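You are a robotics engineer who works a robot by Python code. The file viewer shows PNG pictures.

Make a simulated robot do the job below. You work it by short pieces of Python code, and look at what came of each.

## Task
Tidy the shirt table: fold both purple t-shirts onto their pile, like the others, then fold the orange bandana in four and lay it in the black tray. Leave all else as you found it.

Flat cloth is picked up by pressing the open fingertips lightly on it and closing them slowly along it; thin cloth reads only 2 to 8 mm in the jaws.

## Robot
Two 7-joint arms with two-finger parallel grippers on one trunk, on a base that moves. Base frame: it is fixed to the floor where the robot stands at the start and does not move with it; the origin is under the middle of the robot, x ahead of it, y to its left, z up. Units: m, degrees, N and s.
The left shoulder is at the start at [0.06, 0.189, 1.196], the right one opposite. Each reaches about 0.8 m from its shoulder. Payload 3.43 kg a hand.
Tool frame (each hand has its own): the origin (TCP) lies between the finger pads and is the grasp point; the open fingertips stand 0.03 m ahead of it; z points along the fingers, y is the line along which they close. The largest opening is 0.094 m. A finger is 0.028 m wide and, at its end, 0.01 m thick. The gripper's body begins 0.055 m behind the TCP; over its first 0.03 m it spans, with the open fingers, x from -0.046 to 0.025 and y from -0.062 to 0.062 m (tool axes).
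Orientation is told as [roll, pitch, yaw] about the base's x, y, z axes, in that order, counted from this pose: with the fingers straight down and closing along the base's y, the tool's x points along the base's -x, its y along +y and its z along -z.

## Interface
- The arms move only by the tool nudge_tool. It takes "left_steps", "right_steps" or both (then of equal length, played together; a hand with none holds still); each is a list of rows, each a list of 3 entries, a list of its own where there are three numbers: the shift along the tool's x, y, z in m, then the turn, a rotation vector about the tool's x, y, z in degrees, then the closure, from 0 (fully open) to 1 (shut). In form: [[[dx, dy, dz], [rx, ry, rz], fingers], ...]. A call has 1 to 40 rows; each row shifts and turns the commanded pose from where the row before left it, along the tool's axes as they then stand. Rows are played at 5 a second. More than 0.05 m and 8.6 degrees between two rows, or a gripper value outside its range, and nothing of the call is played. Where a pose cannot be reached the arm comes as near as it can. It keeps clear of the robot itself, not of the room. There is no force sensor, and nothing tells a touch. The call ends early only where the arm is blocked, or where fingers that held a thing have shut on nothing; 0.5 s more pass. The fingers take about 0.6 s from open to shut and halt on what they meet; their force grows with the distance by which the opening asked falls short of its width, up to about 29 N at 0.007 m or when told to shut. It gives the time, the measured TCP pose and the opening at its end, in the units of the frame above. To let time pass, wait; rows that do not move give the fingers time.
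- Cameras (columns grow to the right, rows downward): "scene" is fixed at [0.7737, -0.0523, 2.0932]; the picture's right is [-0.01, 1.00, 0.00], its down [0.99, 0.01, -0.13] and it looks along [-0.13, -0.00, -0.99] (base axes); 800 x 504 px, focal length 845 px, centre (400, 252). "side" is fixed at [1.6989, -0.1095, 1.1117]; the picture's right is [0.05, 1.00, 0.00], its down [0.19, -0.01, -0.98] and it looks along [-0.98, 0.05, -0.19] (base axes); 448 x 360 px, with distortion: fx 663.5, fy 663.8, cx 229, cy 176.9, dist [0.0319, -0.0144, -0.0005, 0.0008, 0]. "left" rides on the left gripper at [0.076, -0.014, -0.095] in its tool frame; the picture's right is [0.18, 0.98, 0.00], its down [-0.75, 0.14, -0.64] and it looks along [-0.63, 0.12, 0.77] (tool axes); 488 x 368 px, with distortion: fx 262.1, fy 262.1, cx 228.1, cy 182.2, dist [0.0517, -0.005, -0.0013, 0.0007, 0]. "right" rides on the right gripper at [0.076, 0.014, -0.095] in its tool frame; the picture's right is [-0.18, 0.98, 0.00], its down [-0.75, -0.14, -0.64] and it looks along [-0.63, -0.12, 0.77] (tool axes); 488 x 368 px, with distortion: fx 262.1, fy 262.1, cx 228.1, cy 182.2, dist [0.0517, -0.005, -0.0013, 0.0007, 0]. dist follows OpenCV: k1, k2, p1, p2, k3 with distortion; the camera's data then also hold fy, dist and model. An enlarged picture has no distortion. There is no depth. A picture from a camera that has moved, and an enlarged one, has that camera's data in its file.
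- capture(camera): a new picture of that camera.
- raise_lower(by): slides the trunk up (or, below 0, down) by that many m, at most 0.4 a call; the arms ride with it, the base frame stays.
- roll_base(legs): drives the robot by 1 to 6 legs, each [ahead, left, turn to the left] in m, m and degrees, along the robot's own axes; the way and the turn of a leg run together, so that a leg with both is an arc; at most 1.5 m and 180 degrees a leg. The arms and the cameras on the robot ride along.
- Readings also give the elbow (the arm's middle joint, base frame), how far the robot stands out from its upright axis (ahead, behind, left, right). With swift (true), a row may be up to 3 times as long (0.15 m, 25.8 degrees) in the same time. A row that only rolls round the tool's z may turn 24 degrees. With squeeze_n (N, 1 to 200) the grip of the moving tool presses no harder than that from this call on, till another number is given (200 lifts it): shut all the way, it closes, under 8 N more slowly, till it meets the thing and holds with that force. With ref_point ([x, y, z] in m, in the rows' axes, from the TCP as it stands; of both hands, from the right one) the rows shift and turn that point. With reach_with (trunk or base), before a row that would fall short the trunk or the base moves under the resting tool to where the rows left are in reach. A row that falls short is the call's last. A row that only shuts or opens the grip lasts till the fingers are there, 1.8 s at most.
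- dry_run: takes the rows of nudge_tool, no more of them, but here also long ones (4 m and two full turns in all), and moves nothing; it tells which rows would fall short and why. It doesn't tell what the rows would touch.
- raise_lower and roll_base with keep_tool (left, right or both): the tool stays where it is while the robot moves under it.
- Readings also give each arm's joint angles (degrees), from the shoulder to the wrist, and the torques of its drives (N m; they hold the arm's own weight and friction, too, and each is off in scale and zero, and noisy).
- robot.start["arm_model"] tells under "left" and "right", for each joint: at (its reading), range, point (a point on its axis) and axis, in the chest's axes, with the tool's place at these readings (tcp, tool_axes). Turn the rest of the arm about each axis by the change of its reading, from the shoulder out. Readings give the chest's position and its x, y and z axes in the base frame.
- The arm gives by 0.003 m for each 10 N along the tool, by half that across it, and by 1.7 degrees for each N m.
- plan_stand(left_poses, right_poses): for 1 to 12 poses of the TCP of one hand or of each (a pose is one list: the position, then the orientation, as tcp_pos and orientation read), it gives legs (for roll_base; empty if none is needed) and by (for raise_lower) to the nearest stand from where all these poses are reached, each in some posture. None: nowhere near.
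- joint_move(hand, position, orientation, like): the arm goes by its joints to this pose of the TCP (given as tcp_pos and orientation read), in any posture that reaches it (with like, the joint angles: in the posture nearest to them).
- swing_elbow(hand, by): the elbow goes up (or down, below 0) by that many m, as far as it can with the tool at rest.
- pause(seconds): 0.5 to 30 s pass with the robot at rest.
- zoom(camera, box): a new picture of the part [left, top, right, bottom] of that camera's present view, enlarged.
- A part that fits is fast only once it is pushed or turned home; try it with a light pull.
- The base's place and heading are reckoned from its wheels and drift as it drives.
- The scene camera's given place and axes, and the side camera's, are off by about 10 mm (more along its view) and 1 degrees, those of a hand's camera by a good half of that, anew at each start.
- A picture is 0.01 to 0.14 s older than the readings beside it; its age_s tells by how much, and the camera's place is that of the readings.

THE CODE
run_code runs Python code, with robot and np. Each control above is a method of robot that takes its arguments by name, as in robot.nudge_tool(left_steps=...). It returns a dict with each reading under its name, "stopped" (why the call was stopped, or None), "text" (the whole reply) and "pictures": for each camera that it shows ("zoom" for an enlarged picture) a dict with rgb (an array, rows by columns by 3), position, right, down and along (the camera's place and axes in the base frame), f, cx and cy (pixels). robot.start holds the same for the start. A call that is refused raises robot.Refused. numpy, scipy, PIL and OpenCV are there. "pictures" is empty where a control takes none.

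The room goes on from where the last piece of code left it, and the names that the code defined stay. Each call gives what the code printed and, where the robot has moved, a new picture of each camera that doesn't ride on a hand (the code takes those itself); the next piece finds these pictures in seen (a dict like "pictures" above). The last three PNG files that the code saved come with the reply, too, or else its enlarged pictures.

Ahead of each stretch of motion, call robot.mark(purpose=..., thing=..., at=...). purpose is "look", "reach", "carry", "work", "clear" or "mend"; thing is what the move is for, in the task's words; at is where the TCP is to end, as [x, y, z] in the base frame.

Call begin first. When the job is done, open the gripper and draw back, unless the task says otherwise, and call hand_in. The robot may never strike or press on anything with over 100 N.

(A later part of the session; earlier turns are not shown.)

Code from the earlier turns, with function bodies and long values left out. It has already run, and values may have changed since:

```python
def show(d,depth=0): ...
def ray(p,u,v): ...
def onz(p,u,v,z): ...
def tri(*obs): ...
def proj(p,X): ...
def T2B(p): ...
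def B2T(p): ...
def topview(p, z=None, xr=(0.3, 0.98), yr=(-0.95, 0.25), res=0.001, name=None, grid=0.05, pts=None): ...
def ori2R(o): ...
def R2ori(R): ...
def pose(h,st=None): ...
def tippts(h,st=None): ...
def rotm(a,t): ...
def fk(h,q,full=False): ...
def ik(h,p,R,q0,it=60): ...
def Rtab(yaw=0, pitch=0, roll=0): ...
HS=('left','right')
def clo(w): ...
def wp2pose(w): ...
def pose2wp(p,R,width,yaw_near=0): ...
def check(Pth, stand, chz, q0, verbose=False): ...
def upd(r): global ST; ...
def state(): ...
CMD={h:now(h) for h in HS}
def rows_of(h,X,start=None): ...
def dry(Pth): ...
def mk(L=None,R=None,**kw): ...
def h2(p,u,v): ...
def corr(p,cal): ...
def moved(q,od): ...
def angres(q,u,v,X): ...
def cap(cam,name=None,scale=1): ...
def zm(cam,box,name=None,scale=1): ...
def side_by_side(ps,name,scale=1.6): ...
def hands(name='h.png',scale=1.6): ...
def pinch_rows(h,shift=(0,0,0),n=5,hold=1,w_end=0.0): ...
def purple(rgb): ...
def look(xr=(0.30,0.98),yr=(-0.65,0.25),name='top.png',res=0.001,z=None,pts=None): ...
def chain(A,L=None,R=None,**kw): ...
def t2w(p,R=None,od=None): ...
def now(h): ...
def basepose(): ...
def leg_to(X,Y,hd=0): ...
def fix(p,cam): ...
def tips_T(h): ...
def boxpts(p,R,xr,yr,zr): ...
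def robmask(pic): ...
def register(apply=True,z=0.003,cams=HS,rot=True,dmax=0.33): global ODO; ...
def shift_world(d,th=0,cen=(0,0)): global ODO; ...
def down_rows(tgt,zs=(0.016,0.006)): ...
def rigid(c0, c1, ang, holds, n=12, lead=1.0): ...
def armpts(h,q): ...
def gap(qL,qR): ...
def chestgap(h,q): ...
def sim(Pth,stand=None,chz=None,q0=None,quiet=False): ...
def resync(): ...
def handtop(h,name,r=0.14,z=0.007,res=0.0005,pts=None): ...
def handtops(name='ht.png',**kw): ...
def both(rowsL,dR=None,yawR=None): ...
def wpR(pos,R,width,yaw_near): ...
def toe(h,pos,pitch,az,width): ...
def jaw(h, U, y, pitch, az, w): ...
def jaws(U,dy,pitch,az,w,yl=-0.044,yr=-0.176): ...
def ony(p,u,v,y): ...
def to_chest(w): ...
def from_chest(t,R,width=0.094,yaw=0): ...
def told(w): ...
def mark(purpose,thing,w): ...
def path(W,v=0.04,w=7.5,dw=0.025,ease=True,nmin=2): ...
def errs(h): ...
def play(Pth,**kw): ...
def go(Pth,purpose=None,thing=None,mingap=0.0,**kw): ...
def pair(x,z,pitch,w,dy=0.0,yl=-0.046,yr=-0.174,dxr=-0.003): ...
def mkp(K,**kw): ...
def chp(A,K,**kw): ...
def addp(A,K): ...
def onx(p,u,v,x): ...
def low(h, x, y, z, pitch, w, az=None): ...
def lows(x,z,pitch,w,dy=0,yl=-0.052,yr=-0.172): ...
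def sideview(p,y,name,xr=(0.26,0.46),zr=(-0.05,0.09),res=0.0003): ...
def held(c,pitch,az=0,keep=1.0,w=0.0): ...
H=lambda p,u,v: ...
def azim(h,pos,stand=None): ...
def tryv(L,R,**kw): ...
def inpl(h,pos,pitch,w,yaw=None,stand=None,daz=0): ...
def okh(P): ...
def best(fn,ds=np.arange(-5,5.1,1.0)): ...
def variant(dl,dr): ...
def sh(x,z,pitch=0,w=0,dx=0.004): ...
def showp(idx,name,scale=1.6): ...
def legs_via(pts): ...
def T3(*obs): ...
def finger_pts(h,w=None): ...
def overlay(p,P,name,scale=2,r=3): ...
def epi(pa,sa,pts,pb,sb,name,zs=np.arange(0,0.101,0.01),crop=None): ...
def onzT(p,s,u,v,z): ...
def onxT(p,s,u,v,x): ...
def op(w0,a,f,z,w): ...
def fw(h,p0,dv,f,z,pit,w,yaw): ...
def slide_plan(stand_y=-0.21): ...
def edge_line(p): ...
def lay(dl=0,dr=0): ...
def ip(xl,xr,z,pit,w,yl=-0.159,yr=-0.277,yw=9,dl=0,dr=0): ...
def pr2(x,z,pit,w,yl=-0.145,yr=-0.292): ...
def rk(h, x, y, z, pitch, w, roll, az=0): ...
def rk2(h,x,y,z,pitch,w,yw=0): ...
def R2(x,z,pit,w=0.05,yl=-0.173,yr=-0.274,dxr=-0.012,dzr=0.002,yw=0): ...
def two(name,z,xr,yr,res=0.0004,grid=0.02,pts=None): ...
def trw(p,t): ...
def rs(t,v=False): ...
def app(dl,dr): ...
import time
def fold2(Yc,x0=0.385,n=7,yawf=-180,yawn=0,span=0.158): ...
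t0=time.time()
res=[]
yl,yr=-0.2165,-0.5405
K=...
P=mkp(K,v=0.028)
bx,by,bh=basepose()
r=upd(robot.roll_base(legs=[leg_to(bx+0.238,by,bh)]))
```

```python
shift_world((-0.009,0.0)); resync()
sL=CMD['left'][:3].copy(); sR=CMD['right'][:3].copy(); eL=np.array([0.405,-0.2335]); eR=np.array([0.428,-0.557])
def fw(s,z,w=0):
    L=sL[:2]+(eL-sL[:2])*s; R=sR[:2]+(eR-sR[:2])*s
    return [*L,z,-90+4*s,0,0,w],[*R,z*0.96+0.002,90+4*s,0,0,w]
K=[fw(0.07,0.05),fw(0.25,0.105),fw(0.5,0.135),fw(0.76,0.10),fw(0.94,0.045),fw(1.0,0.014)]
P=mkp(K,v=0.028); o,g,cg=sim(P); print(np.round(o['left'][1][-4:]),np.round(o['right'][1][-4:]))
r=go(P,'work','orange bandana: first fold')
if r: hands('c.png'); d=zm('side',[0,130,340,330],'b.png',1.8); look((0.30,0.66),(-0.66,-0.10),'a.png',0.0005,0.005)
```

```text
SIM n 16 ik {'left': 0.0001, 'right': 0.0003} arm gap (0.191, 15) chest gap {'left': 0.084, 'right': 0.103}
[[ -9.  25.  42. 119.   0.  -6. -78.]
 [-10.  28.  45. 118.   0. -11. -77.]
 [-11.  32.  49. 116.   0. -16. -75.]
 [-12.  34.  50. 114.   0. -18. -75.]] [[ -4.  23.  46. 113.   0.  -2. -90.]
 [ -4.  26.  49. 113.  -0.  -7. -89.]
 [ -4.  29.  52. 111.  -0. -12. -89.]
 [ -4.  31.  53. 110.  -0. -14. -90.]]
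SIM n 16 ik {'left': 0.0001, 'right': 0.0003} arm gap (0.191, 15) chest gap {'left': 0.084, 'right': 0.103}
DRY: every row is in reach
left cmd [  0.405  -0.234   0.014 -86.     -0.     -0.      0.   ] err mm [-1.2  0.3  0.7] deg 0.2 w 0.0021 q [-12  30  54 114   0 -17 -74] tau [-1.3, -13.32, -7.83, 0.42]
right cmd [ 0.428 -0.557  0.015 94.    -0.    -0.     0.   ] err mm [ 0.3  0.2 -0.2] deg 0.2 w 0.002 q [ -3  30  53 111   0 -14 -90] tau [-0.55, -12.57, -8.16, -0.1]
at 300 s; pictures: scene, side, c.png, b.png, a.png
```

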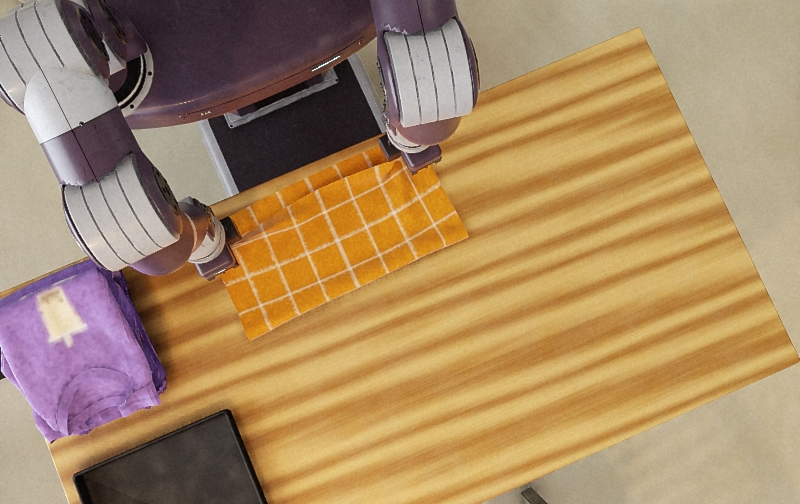

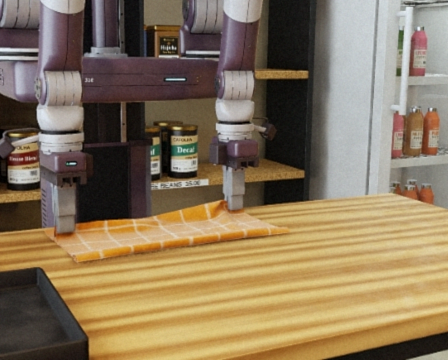

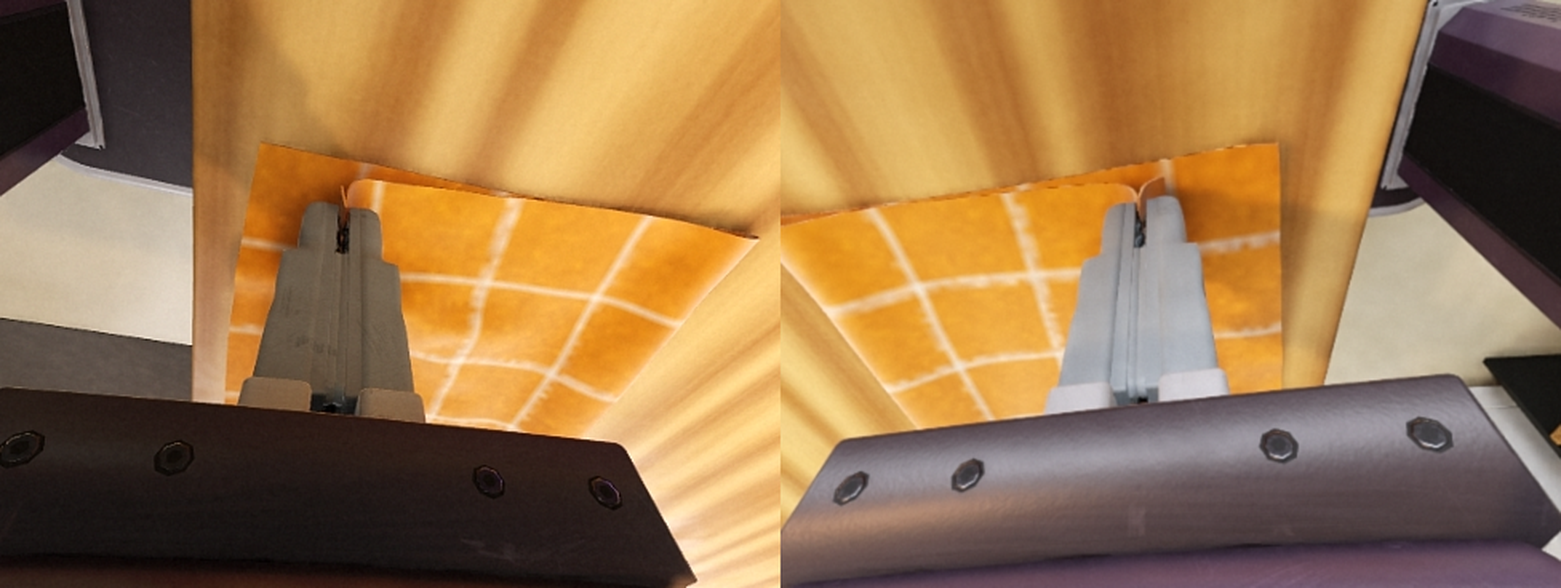

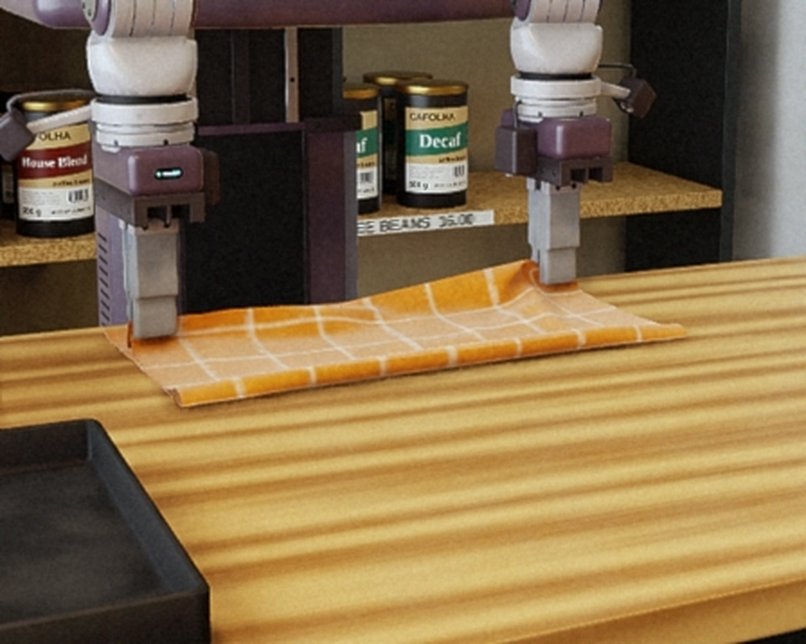

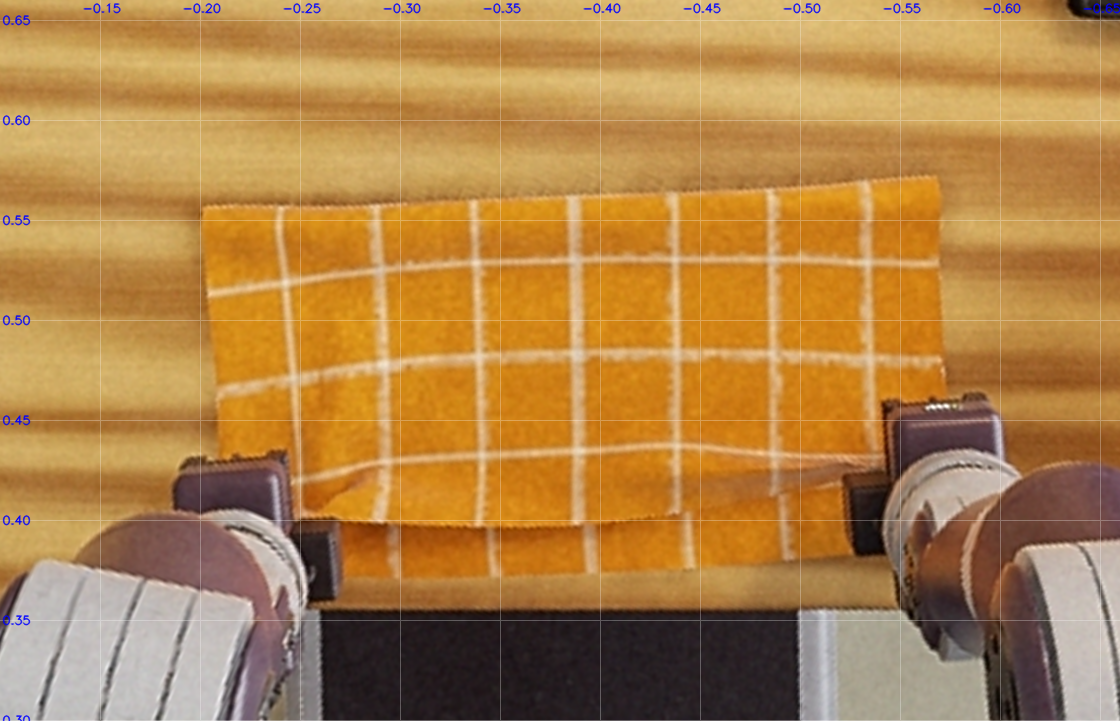

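```python
handtops('c.png',z=0.002,r=0.07,res=0.00022)
pl,pr=cap('left'),cap('right')
print('L bottom corner',onzT(pl,1.6,261,143,0.002),'line7',onzT(pl,1.6,371,163,0.002),'top edge at line1/2',onzT(pl,1.6,378,181,0.01),onzT(pl,1.6,518,198,0.005))
print('R bottom corner',onzT(pr,1.6,1279-780,143,0.002),'line7',onzT(pr,1.6,1166-780,160,0.002),'top edge line2',onzT(pr,1.6,1025-780,186,0.005))
for h in HS: print(now(h)[:4])
```

```text
L bottom corner [ 0.3729 -0.211   0.002 ] line7 [ 0.4088 -0.2084  0.002 ] top edge at line1/2 [ 0.4115 -0.2104  0.01  ] [ 0.4608 -0.2069  0.005 ]
R bottom corner [ 0.3838 -0.5782  0.002 ] line7 [ 0.4203 -0.5772  0.002 ] top edge line2 [ 0.4686 -0.5751  0.005 ]
[  0.4038  -0.2332   0.0147 -85.8566]
[ 0.4283 -0.5568  0.0152 93.8434]
at 300 s; pictures: c.png
```

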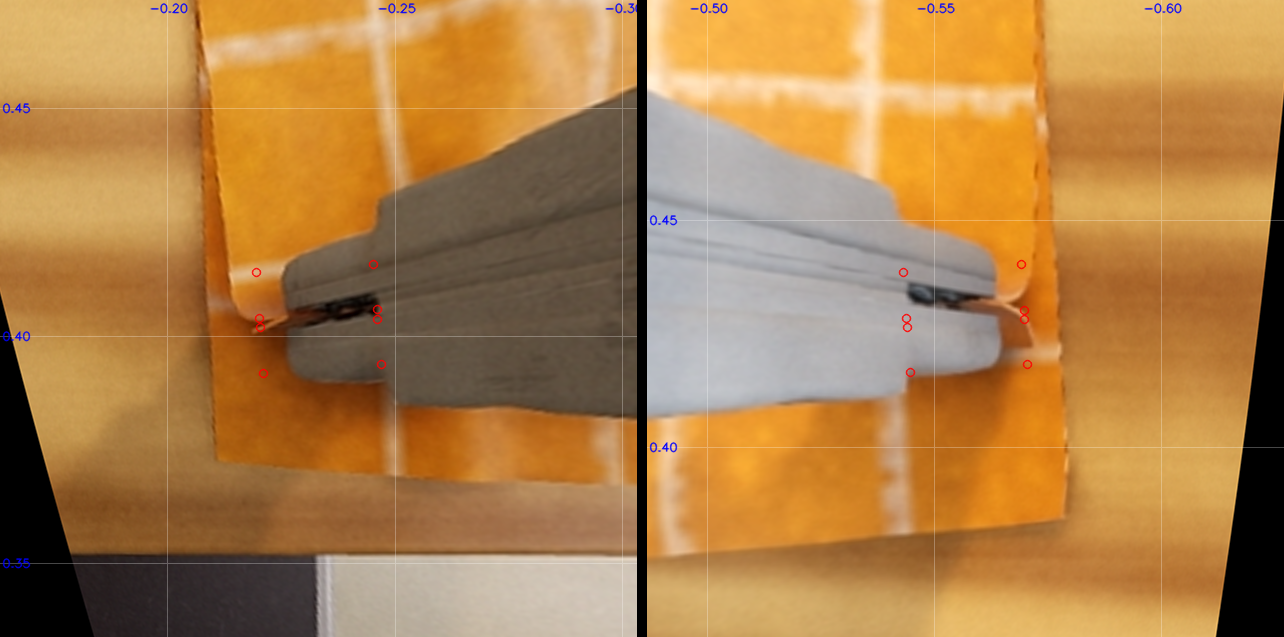

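```python
def rel(h,dx0):
    a=CMD[h].copy(); X=[]
    for dx,z,w in ((dx0,0.0095,0),(dx0-0.005,0.010,0.012),(dx0-0.012,0.012,0.026),(dx0-0.018,0.018,0.038),(dx0-0.020,0.035,0.042)):
        X.append([a[0]+dx,a[1]+dx*0.07,z+(0.001 if h=='right' else 0),*a[3:6],w])
    return np.array(X)
P={'left':rel('left',-0.003),'right':rel('right',-0.001)}
r=go(P,'clear','orange bandana: first fold')
if r: hands('c.png'); d=zm('side',[0,170,340,300],'b.png',1.8); look((0.30,0.66),(-0.66,-0.10),'a.png',0.0005,0.005)
```

```text
SIM n 5 ik {'left': 0.0001, 'right': 0.0001} arm gap [0.191 0.19  0.188 0.187 0.188] chest gap {'left': 0.061, 'right': 0.077}
DRY: every row is in reach
left cmd [  0.382  -0.235   0.035 -86.     -0.     -0.      0.042] err mm [-1.7  0.2  0.7] deg 0.2 w 0.0423 q [-15  25  56 118   0 -20 -72] tau [-1.07, -12.33, -7.73, 0.77]
right cmd [ 0.407 -0.558  0.036 94.    -0.    -0.     0.042] err mm [ 0.3 -0.4 -0.6] deg 0.2 w 0.0421 q [ -3  24  56 115   0 -15 -90] tau [-1.43, -12.48, -8.12, 0.37]
at 302 s; pictures: scene, side, c.png, b.png, a.png
```

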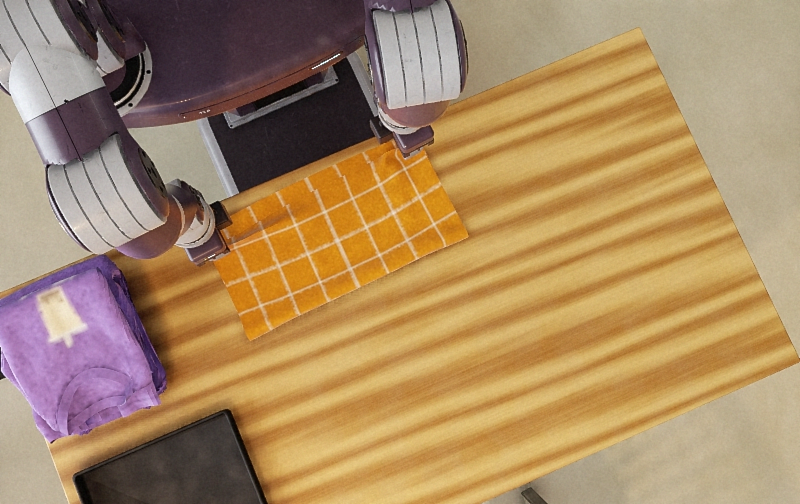

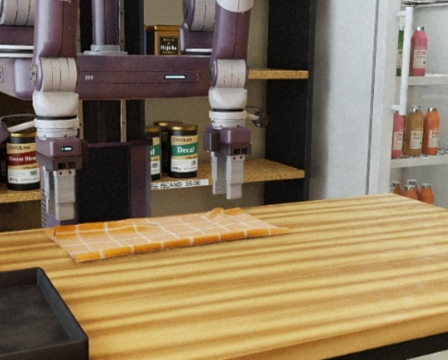

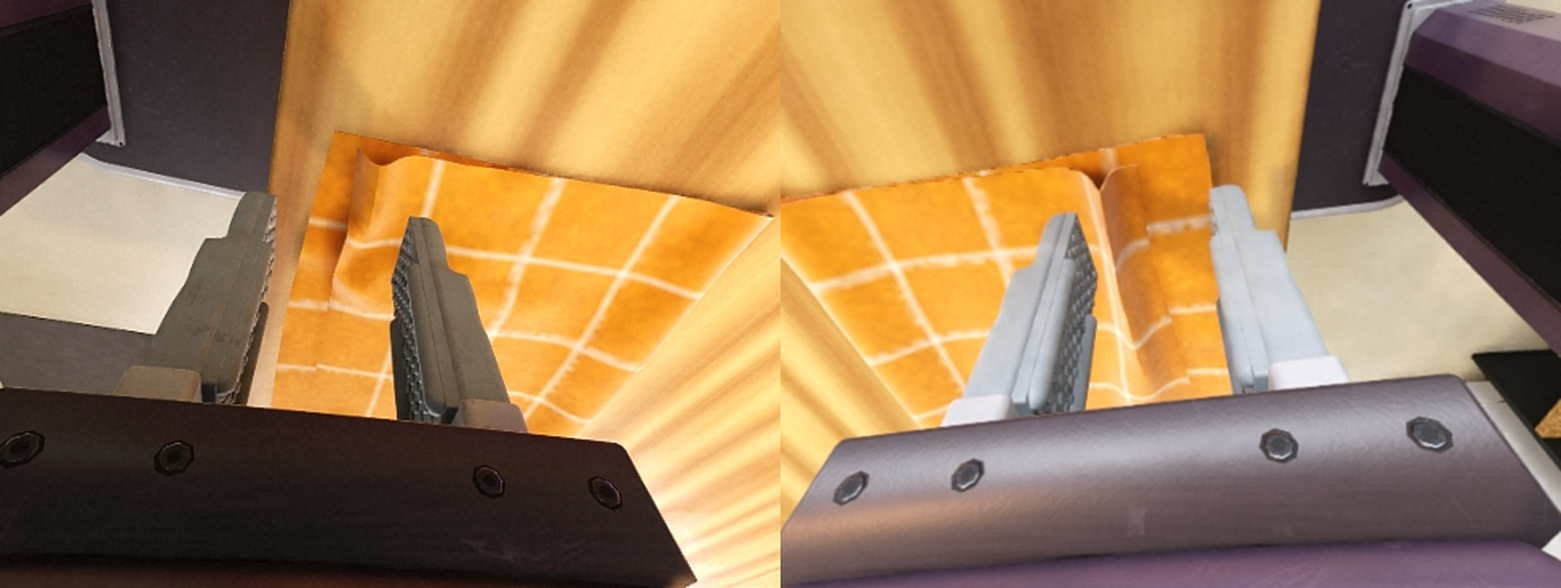

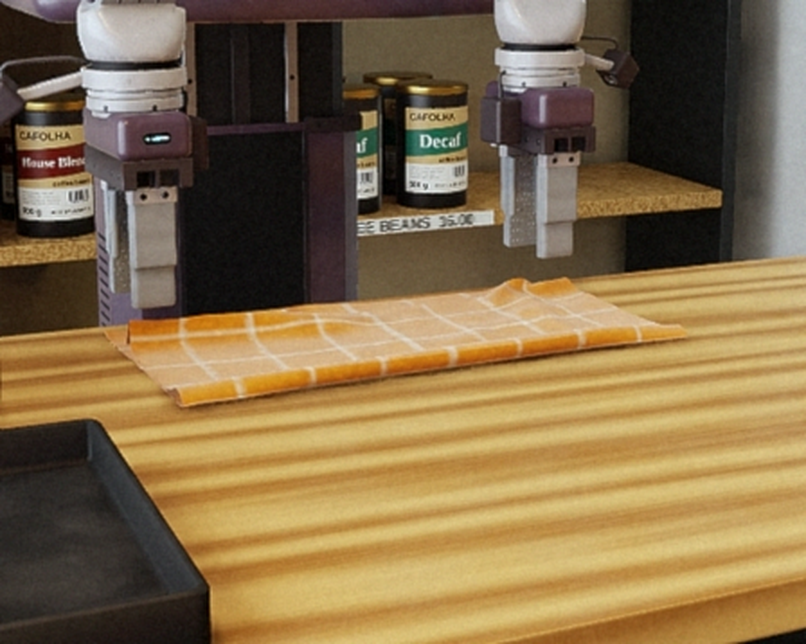

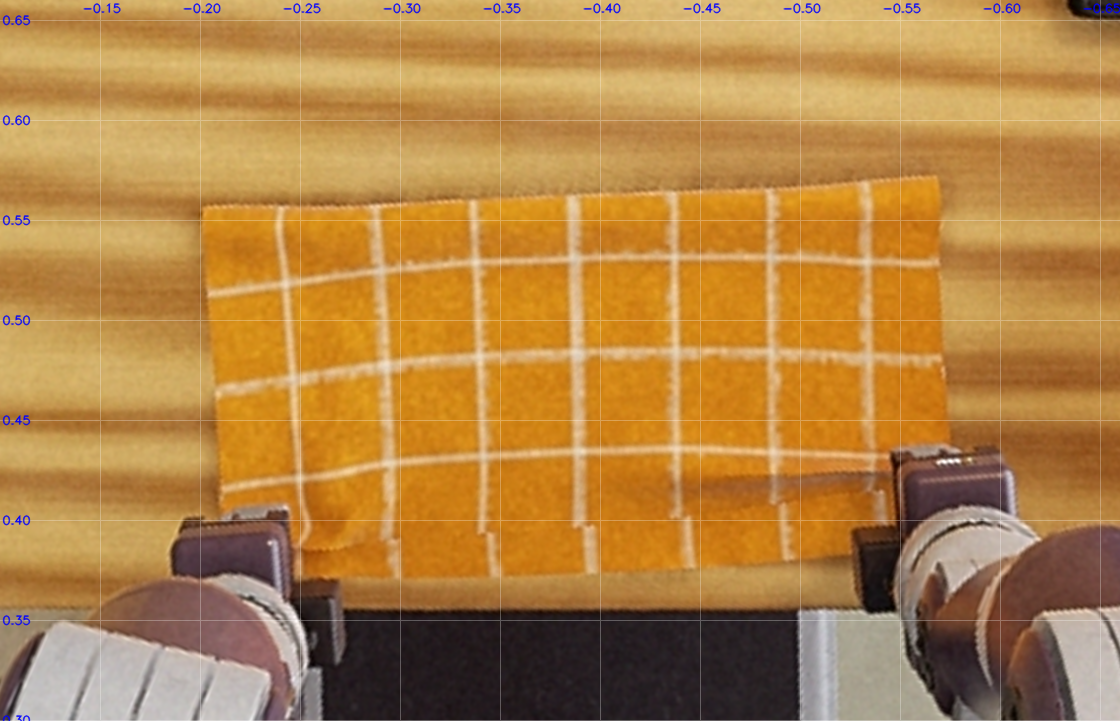

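```python
def wl(x,y,z): return [x,y,z,-86,0,0,0.042]
def wr(x,y,z): return [x,y,z,94,0,0,0.042]
K=[(wl(0.396,-0.238,0.022),wr(0.421,-0.541,0.026)),(wl(0.398,-0.238,0.008),wr(0.424,-0.538,0.0095)),(wl(0.385,-0.238,0.0065),wr(0.407,-0.541,0.008)),(wl(0.362,-0.237,0.0065),wr(0.378,-0.548,0.008))]
P=mkp(K,v=0.012); o,g,cg=sim(P)
r=go(P,'work','orange bandana: smooth the folded edge')
if r: hands('c.png'); d=zm('side',[0,170,340,300],'b.png',1.8); look((0.30,0.66),(-0.66,-0.10),'a.png',0.0005,0.005)
```

```text
SIM n 9 ik {'left': 0.0002, 'right': 0.0003} arm gap [0.183 0.173 0.167 0.164 0.162 0.16  0.159 0.158 0.158] chest gap {'left': 0.041, 'right': 0.053}
SIM n 9 ik {'left': 0.0002, 'right': 0.0003} arm gap [0.183 0.173 0.167 0.164 0.162 0.16  0.159 0.158 0.158] chest gap {'left': 0.041, 'right': 0.053}
DRY: every row is in reach
left cmd [  0.362  -0.237   0.006 -86.     -0.     -0.      0.042] err mm [-0.4 -0.7  0.1] deg 0.2 w 0.0423 q [-18  31  61 114   0 -26 -69] tau [-0.88, -12.75, -7.09, 1.62]
right cmd [ 0.378 -0.548  0.008 94.    -0.    -0.     0.042] err mm [ 0.3 -0.   0. ] deg 0.3 w 0.0421 q [ -8  29  62 112   0 -23 -86] tau [-1.06, -10.81, -6.76, 0.54]
at 304 s; pictures: scene, side, c.png, b.png, a.png
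```

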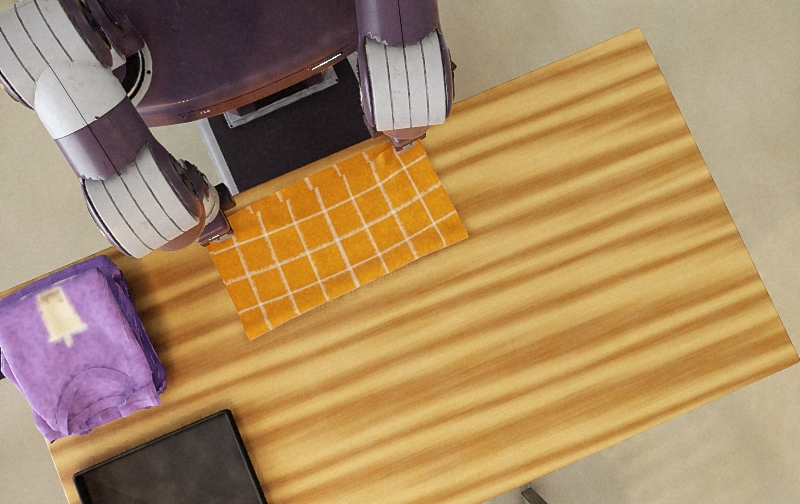

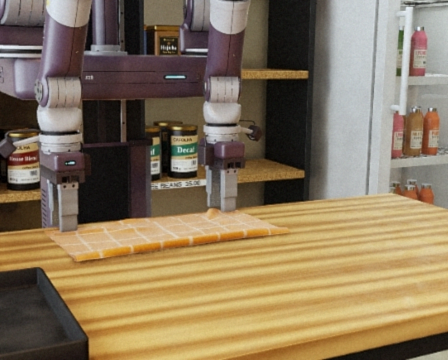

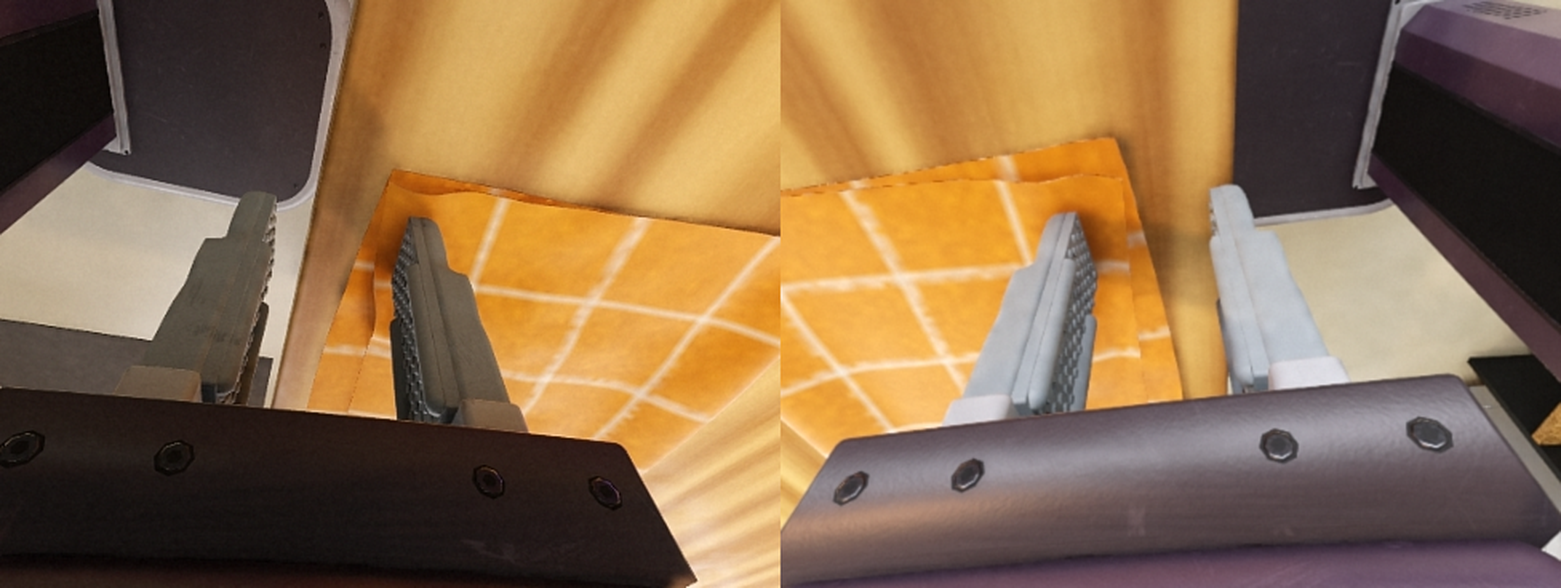

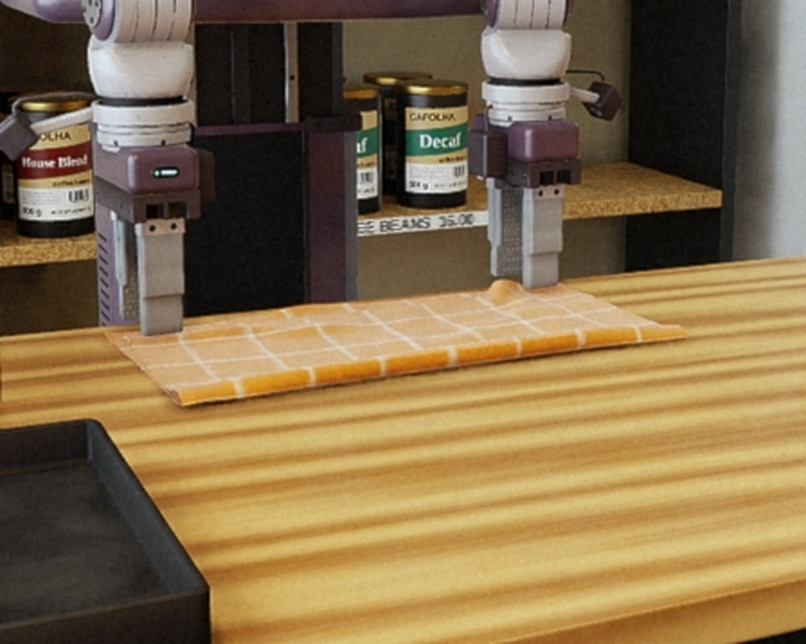

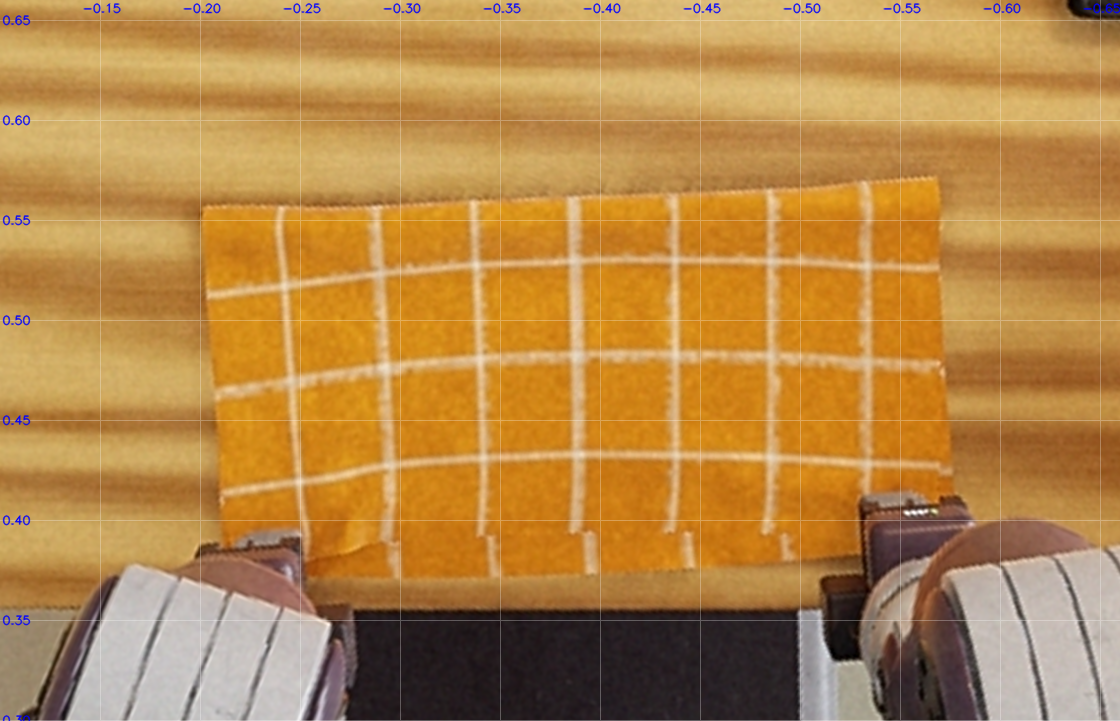

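```python
u=np.array([0.015,-0.367]); u/=np.linalg.norm(u); n_=np.array([-u[1],u[0]]); print(u,n_)
cN0=np.array([0.375,-0.212]); cF0=np.array([0.557,-0.202]); cN1=np.array([0.389,-0.579]); cF1=np.array([0.572,-0.569])
pN=cN0+0.019*n_+0.022*u; pF=cF0-0.017*n_+0.020*u
qN=cN1+0.019*n_-0.034*u; qF=cF1-0.017*n_-0.032*u
print(pN,pF,qN,qF)
def f2(s,z,w=0):
    N=pN+(qN-pN)*s; F=pF+(qF-pF)*s
    return np.array([*F,z,-177.7,0,0,w]),np.array([*N,z+0.001,2.3,0,0,w])
K=[f2(0,0.0),f2(0.07,0.05),f2(0.25,0.105),f2(0.5,0.13),f2(0.76,0.10),f2(0.94,0.045),f2(1.0,0.012),f2(1.1,0.012)]
F={'left':np.array([k[0] for k in K]),'right':np.array([k[1] for k in K])}
for st in ((0.07,-0.29,-25),(0.05,-0.28,-28),(0.07,-0.26,-30),(0.06,-0.30,-22),(0.08,-0.24,-33),(0.04,-0.29,-25)):
    o,g,cg=sim(F,stand=st,q0={'left':[-10,40,20,95,0,20,-150],'right':[-30,30,30,100,0,10,40]},quiet=True)
    print(st,[round(float(o[h][0].max()),4) for h in HS],np.round(g,3),{h:round(float(v),3) for h,v in cg.items()},np.round(o['left'][1][[0,-1]]),np.round(o['right'][1][[0,-1]]),sep='\n  ')
```

```text
[ 0.0408 -0.9992] [0.9992 0.0408]
[ 0.3949 -0.2332] [ 0.5408 -0.2227] [ 0.4066 -0.5443] [ 0.5537 -0.5377]
(0.07, -0.29, -25)
  [0.0003, 0.0003]
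  [0.026 0.031 0.033 0.033 0.033 0.033 0.032 0.032]
  {'left': 0.177, 'right': 0.052}
  [[  12.   51.   28.   95.    0.    6. -165.]
 [ -25.   87.    0.   41.    0.   52. -127.]]
  [[-61.  58.  24.  75.   0.  22.  33.]
 [-11.  48.  31.  87.   0.  13. -16.]]
(0.05, -0.28, -28)
  [0.0031, 0.0002]
  [0.03  0.032 0.033 0.033 0.033 0.033 0.032 0.032]
  {'left': 0.183, 'right': 0.066}
  [[  15.   52.   27.   93.   -0.    8. -164.]
 [ -22.   94.  -12.   44.    0.   53. -128.]]
  [[-60.  61.  22.  71.   0.  26.  30.]
 [-14.  53.  28.  81.   0.  19. -17.]]
(0.07, -0.26, -30)
  [0.001, 0.0002]
  [0.028 0.033 0.033 0.033 0.033 0.033 0.033 0.033]
  {'left': 0.182, 'right': 0.053}
  [[  13.   50.   29.   96.   -0.    5. -161.]
 [ -23.   94.  -12.   45.    0.   53. -125.]]
  [[-61.  58.  24.  76.   0.  22.  28.]
 [-12.  52.  28.  83.   0.  17. -20.]]
(0.06, -0.3, -22)
  [0.0025, 0.0002]
  [0.028 0.031 0.033 0.033 0.032 0.029 0.028 0.028]
  {'left': 0.172, 'right': 0.064}
  [[  10.   52.   27.   92.   -0.    9. -165.]
 [ -27.   94.  -12.   45.    0.   53. -129.]]
  [[-59.  59.  23.  74.   0.  24.  34.]
 [-10.  48.  32.  88.   0.  13. -15.]]
(0.08, -0.24, -33)
  [0.001, 0.0002]
  [0.028 0.033 0.033 0.033 0.033 0.033 0.033 0.033]
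  {'left': 0.184, 'right': 0.049}
  [[  13.   49.   30.   99.    0.    2. -158.]
 [ -22.   94.  -12.   45.    0.   53. -123.]]
  [[-61.  56.  26.  78.   0.  20.  26.]
 [-12.  53.  27.  81.   0.  19. -23.]]
(0.04, -0.29, -25)
  [0.0081, 0.0003]
  [0.032 0.032 0.033 0.033 0.032 0.029 0.028 0.029]
  {'left': 0.178, 'right': 0.078}
  [[  13.   54.   25.   90.   -0.   11. -165.]
 [ -23.   95.  -12.   42.    0.   53. -130.]]
  [[-58.  62.  21.  69.   0.  27.  31.]
 [-12.  52.  28.  82.   0.  18. -15.]]
at 304 s; pictures: none, as the robot has not moved
```

```python
S2=(0.07,-0.31,-24)
def remap(w,Sfrom,Sto):
    # the waypoint at stand Sto that has the same robot-relative pose as w at stand Sfrom
    w=np.array(w,float); d=Sto[2]-Sfrom[2]; Rz=rotm([0,0,1],np.radians(d))
    p=Rz@np.r_[w[:2]-Sfrom[:2],0]+np.r_[Sto[:2],w[2]]
    return wpR(p,Rz@Rtab(*w[3:6]),w[6],w[3]+d)
hv=f2(0,0.055,0.03); S0=basepose()
hL,hR=[remap(x,np.array(S2),np.array(S0)) for x in hv]; print(hL,hR)
K=[([0.368,-0.228,0.035,-88,0,0,0.04],[0.385,-0.535,0.04,88,0,0,0.04]),
   ([0.46,-0.155,0.075,-118,0,0,0.034],[0.425,-0.40,0.075,58,0,0,0.034]),(hL,hR)]
P=mkp(K,v=0.045,w=8); o,g,cg=sim(P); print(dry(P)['text'][:300])
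print(np.round(o['left'][1][-1]),np.round(o['right'][1][-1]))
o2,g,cg=sim(F,stand=S2,q0={h:o[h][1][-1] for h in HS}); print(np.round(o2['left'][1][[0,-2,-1]]))
```

```text
[   0.5467   -0.1098    0.055  -153.0566   -0.       -0.        0.03  ] [ 0.4184 -0.1802  0.056  26.9434 -0.     -0.      0.03  ]
SIM n 11 ik {'left': 0.0003, 'right': 0.0003} arm gap [0.161 0.164 0.166 0.161 0.15  0.125 0.1   0.077 0.054 0.034 0.025] chest gap {'left': 0.044, 'right': 0.036}
DRY: every row is in reach
every row is in reach
[  14.   39.   31.   99.   -1.   11. -167.] [-62.  51.  22.  79.   0.  28.  36.]
SIM n 8 ik {'left': 0.0002, 'right': 0.0002} arm gap [0.023 0.029 0.033 0.033 0.033 0.031 0.03  0.031] chest gap {'left': 0.182, 'right': 0.046}
[[  14.   48.   33.   92.   -0.    7. -167.]
 [ -23.   74.   11.   55.    0.   41. -131.]
 [ -25.   81.    6.   45.    0.   48. -129.]]
at 304 s; pictures: scene, side
```

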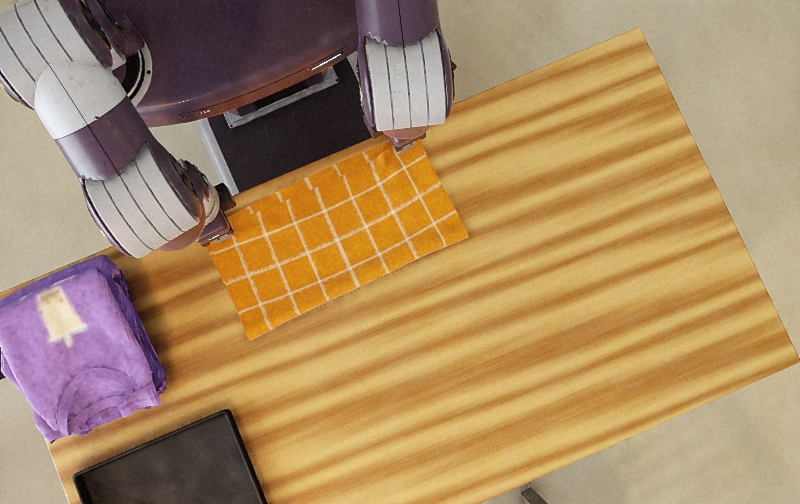

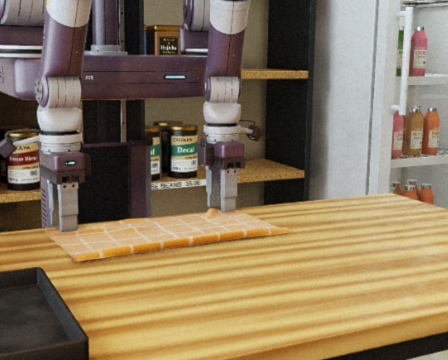

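```python
S2=(0.07,-0.306,-25.5); hL,hR=[remap(x,np.array(S2),np.array(S0)) for x in hv]
K[-1]=(hL,hR); P=mkp(K,v=0.045,w=8)
robot.mark(purpose='reach',thing='orange bandana, corners of the left end',at=told(f2(0,0.003)[0])[0])
r=go(P)
if r and not r.get('stopped'):
    r=upd(robot.roll_base(legs=[leg_to(*S2)])); resync(); state()
    hands('c.png'); register(apply=False); handtops('b.png',z=0.003,r=0.12,res=0.0004)
```

```text
SIM n 11 ik {'left': 0.0003, 'right': 0.0003} arm gap [0.161 0.164 0.166 0.161 0.149 0.124 0.1   0.077 0.054 0.033 0.023] chest gap {'left': 0.044, 'right': 0.033}
DRY: every row is in reach
left cmd [   0.541   -0.103    0.055 -151.557   -0.      -0.       0.03 ] err mm [ 0.2 -0.4 -0.1] deg 0.2 w 0.0312 q [  15   38   30  102    1   10 -168] tau [-1.5, -17.66, -11.14, -2.86]
right cmd [ 0.415 -0.177  0.056 28.443 -0.    -0.     0.03 ] err mm [ 0.3  0.7 -0.4] deg 0.3 w 0.0311 q [-63  48  28  76   0  28  35] tau [-0.72, -20.81, -13.1, -2.72]
t 309.2 base [  0.072  -0.303 -25.657] chest z 1.1995
left [   0.5416   -0.223     0.0553 -177.6566    0.0041   -0.0999    0.0312] q [14.5, 38.2, 30.4, 101.7, 0.7, 9.6, -167.4] tau [-0.8, -18.27, -10.88, -2.34, 0.01, -0.05, -0.03]
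right [ 0.3961 -0.2333  0.0554  2.6434 -0.0999 -0.0046  0.0311] q [-62.8, 48.0, 28.1, 75.5, -0.1, 28.3, 34.8] tau [-1.81, -19.82, -13.52, -2.98, -0.09, 0.13, -0.06]
left shift mm [ 2.7 -1. ] ncc 0.729 24814
right shift mm [ 6.8 -4.3] ncc 0.802 20929
joint [ 4.1 -2.7] 0.4034456111671658 0.6916569494136192
at 309 s; pictures: scene, side, c.png, b.png
```

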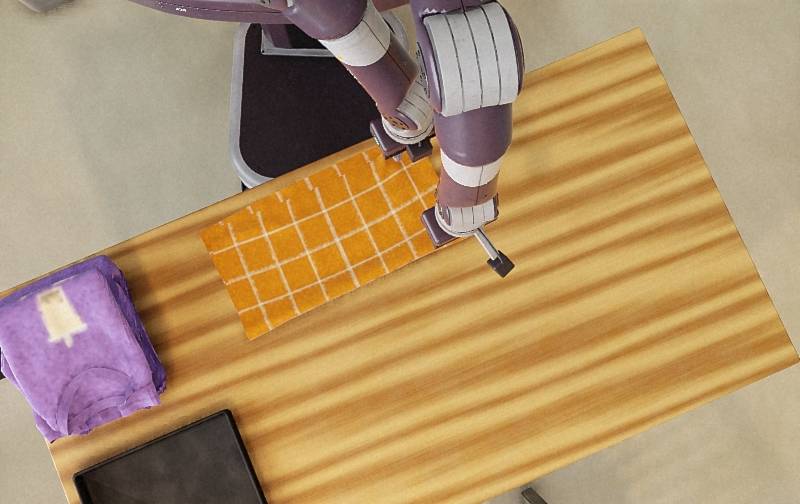

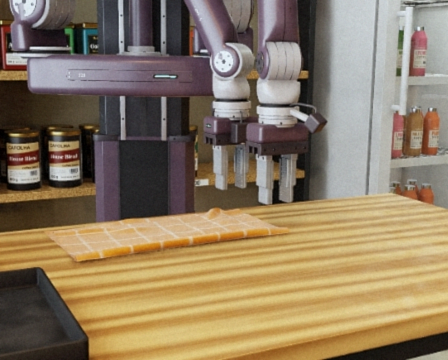

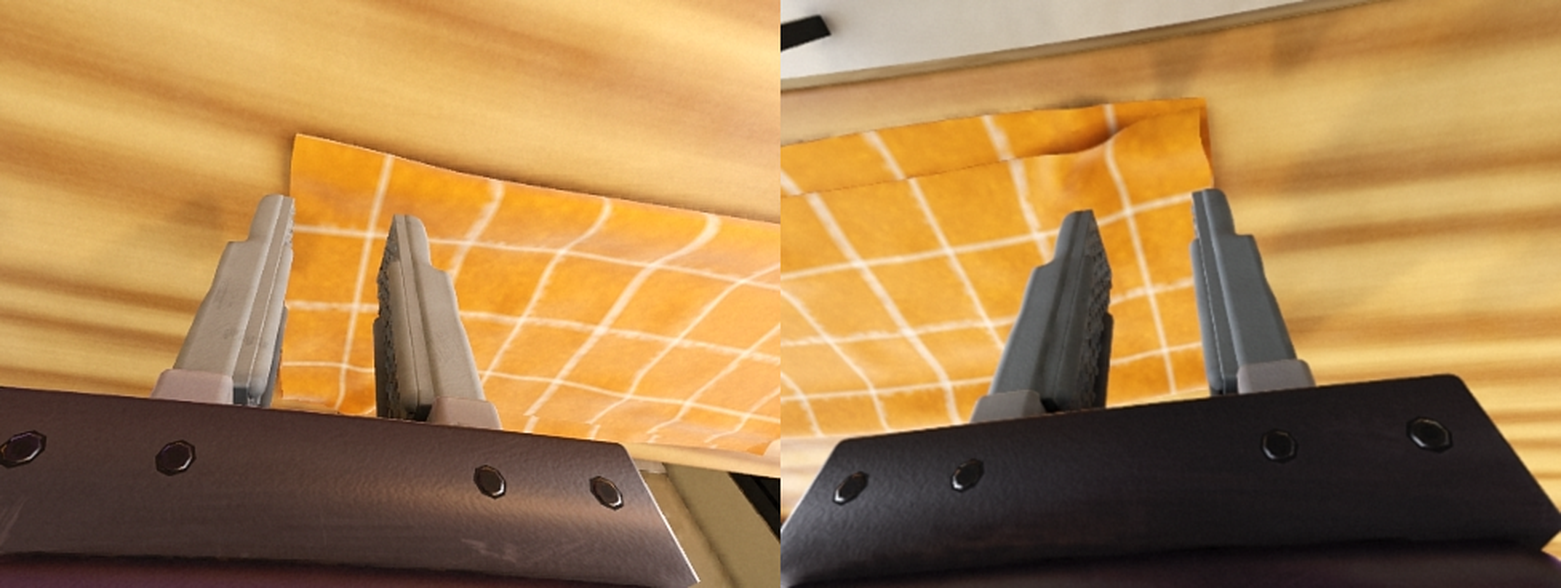

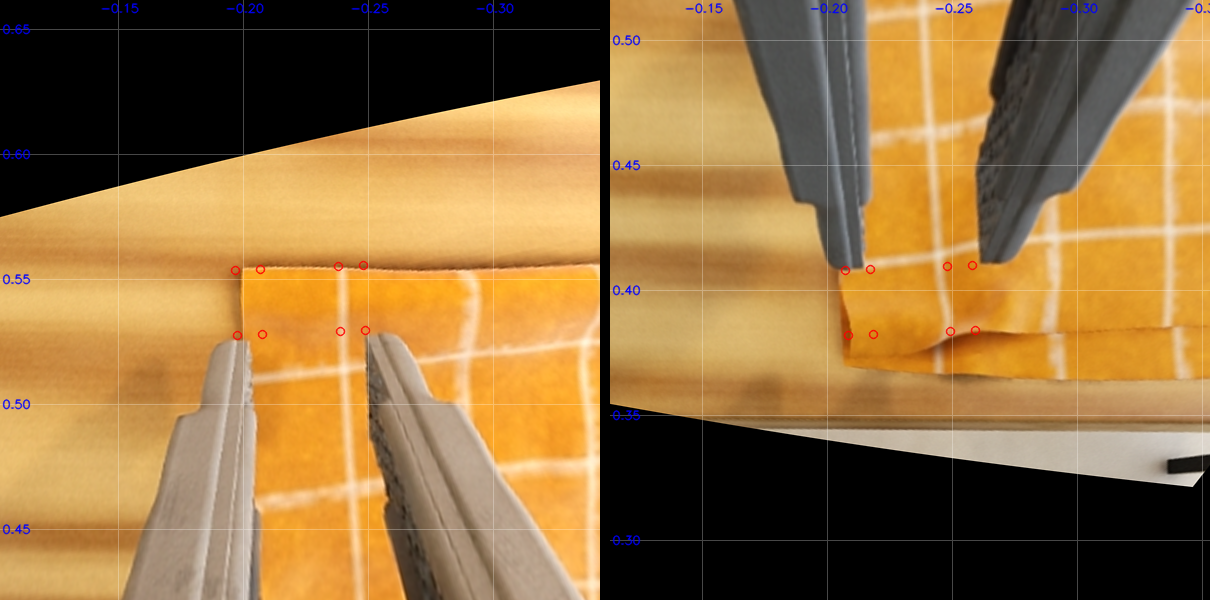

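```python
shift_world((0.0045,-0.0027)); resync()
tL=[0.5435,-0.2215,0.0,-177.7,0,0,0.028]; tR=[0.3945,-0.2307,0.0015,2.3,0,0,0.028]
P={'left':np.array(down_rows(tL,(0.038,0.018,0.006))+[tL]),'right':np.array(down_rows(tR,(0.038,0.018,0.006))+[tR])}
r=go(P,'reach','orange bandana, corners of the left end')
a=zm('left',[130,50,330,200],'a.png',1.6); b=zm('right',[130,50,330,200],'b.png',1.6)
```

```text
SIM n 5 ik {'left': 0.0002, 'right': 0.0002} arm gap [0.022 0.021 0.021 0.021 0.021] chest gap {'left': 0.19, 'right': 0.033}
DRY: every row is in reach
left cmd [   0.544   -0.222    0.    -177.7      0.       0.       0.028] err mm [-1.3  0.7  2.5] deg 0.1 w 0.0282 q [  15   47   33   96    1    5 -168] tau [-1.16, -15.37, -9.08, -1.79]
right cmd [ 0.394 -0.231  0.002  2.3    0.     0.     0.028] err mm [-1.   1.   2.4] deg 0.3 w 0.0282 q [-64  56  29  70  -1  24  37] tau [-0.92, -18.34, -10.11, -1.9]
at 310 s; pictures: scene, side, a.png, b.png
```

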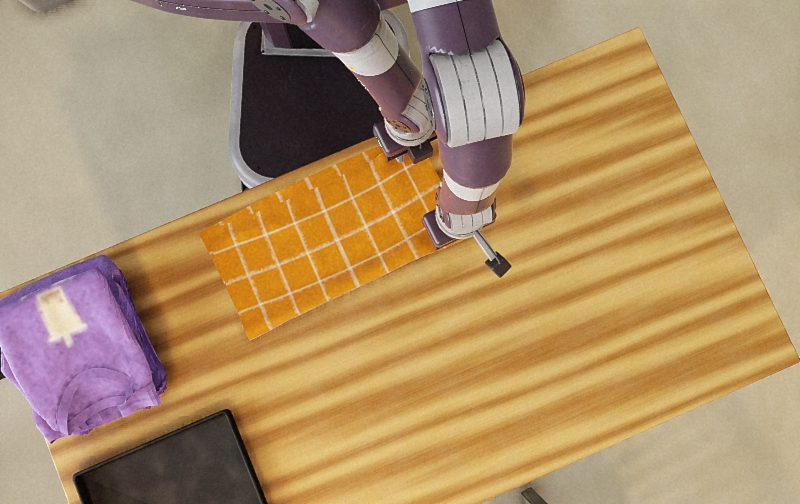

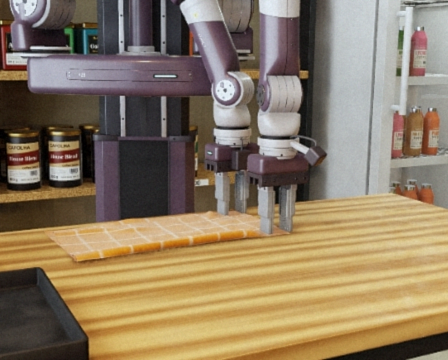

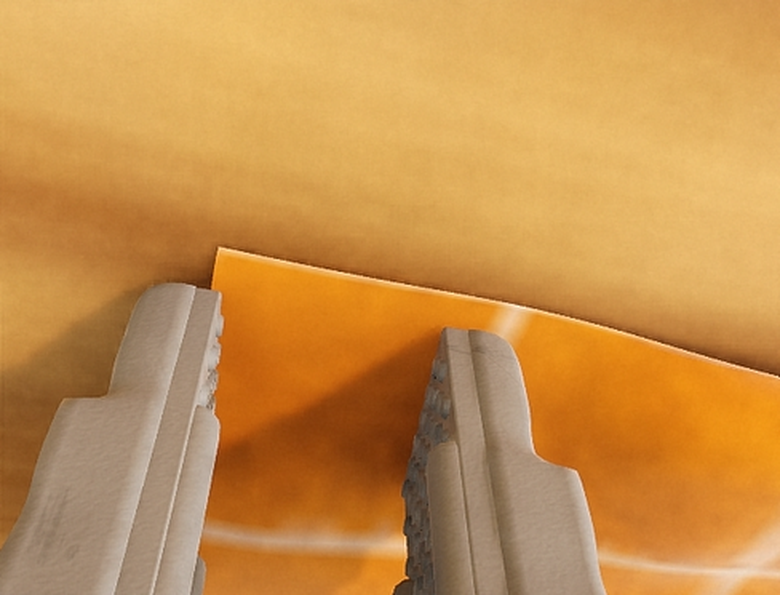

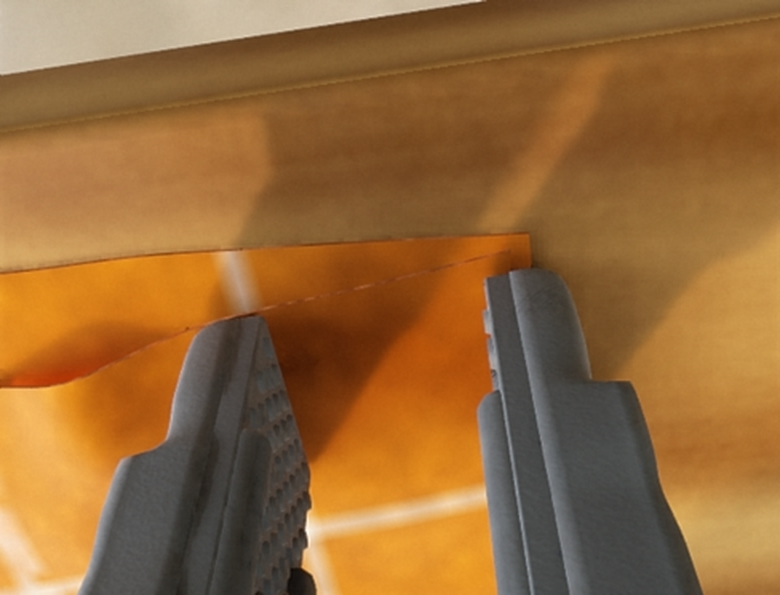

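```python
XL=pinch_rows('left',shift=(*(0.011*u),0),n=6,hold=1); XR=pinch_rows('right',shift=(*(0.011*u),0),n=6,hold=1)
mark('work','orange bandana: second fold',f2(1,0.01)[0])
play({'left':XL,'right':XR})
a=zm('left',[150,70,310,190],'a.png',1.6); b=zm('right',[150,70,310,190],'b.png',1.6); look((0.33,0.62),(-0.62,-0.16),'c.png',0.0004,0.004)
```

```text
left cmd [   0.544   -0.232    0.    -177.7      0.       0.       0.   ] err mm [-1.7  1.6  2.6] deg 0.3 w 0.0072 q [  13   47   32   95    1    5 -166] tau [-2.03, -15.65, -8.91, -1.98]
right cmd [ 0.395 -0.242  0.002  2.3    0.     0.     0.   ] err mm [-0.6  3.   2.7] deg 0.3 w 0.0 q [-63  55  30  72   0  23  35] tau [-0.18, -18.02, -9.86, -1.6]
at 312 s; pictures: scene, side, a.png, b.png, c.png
```

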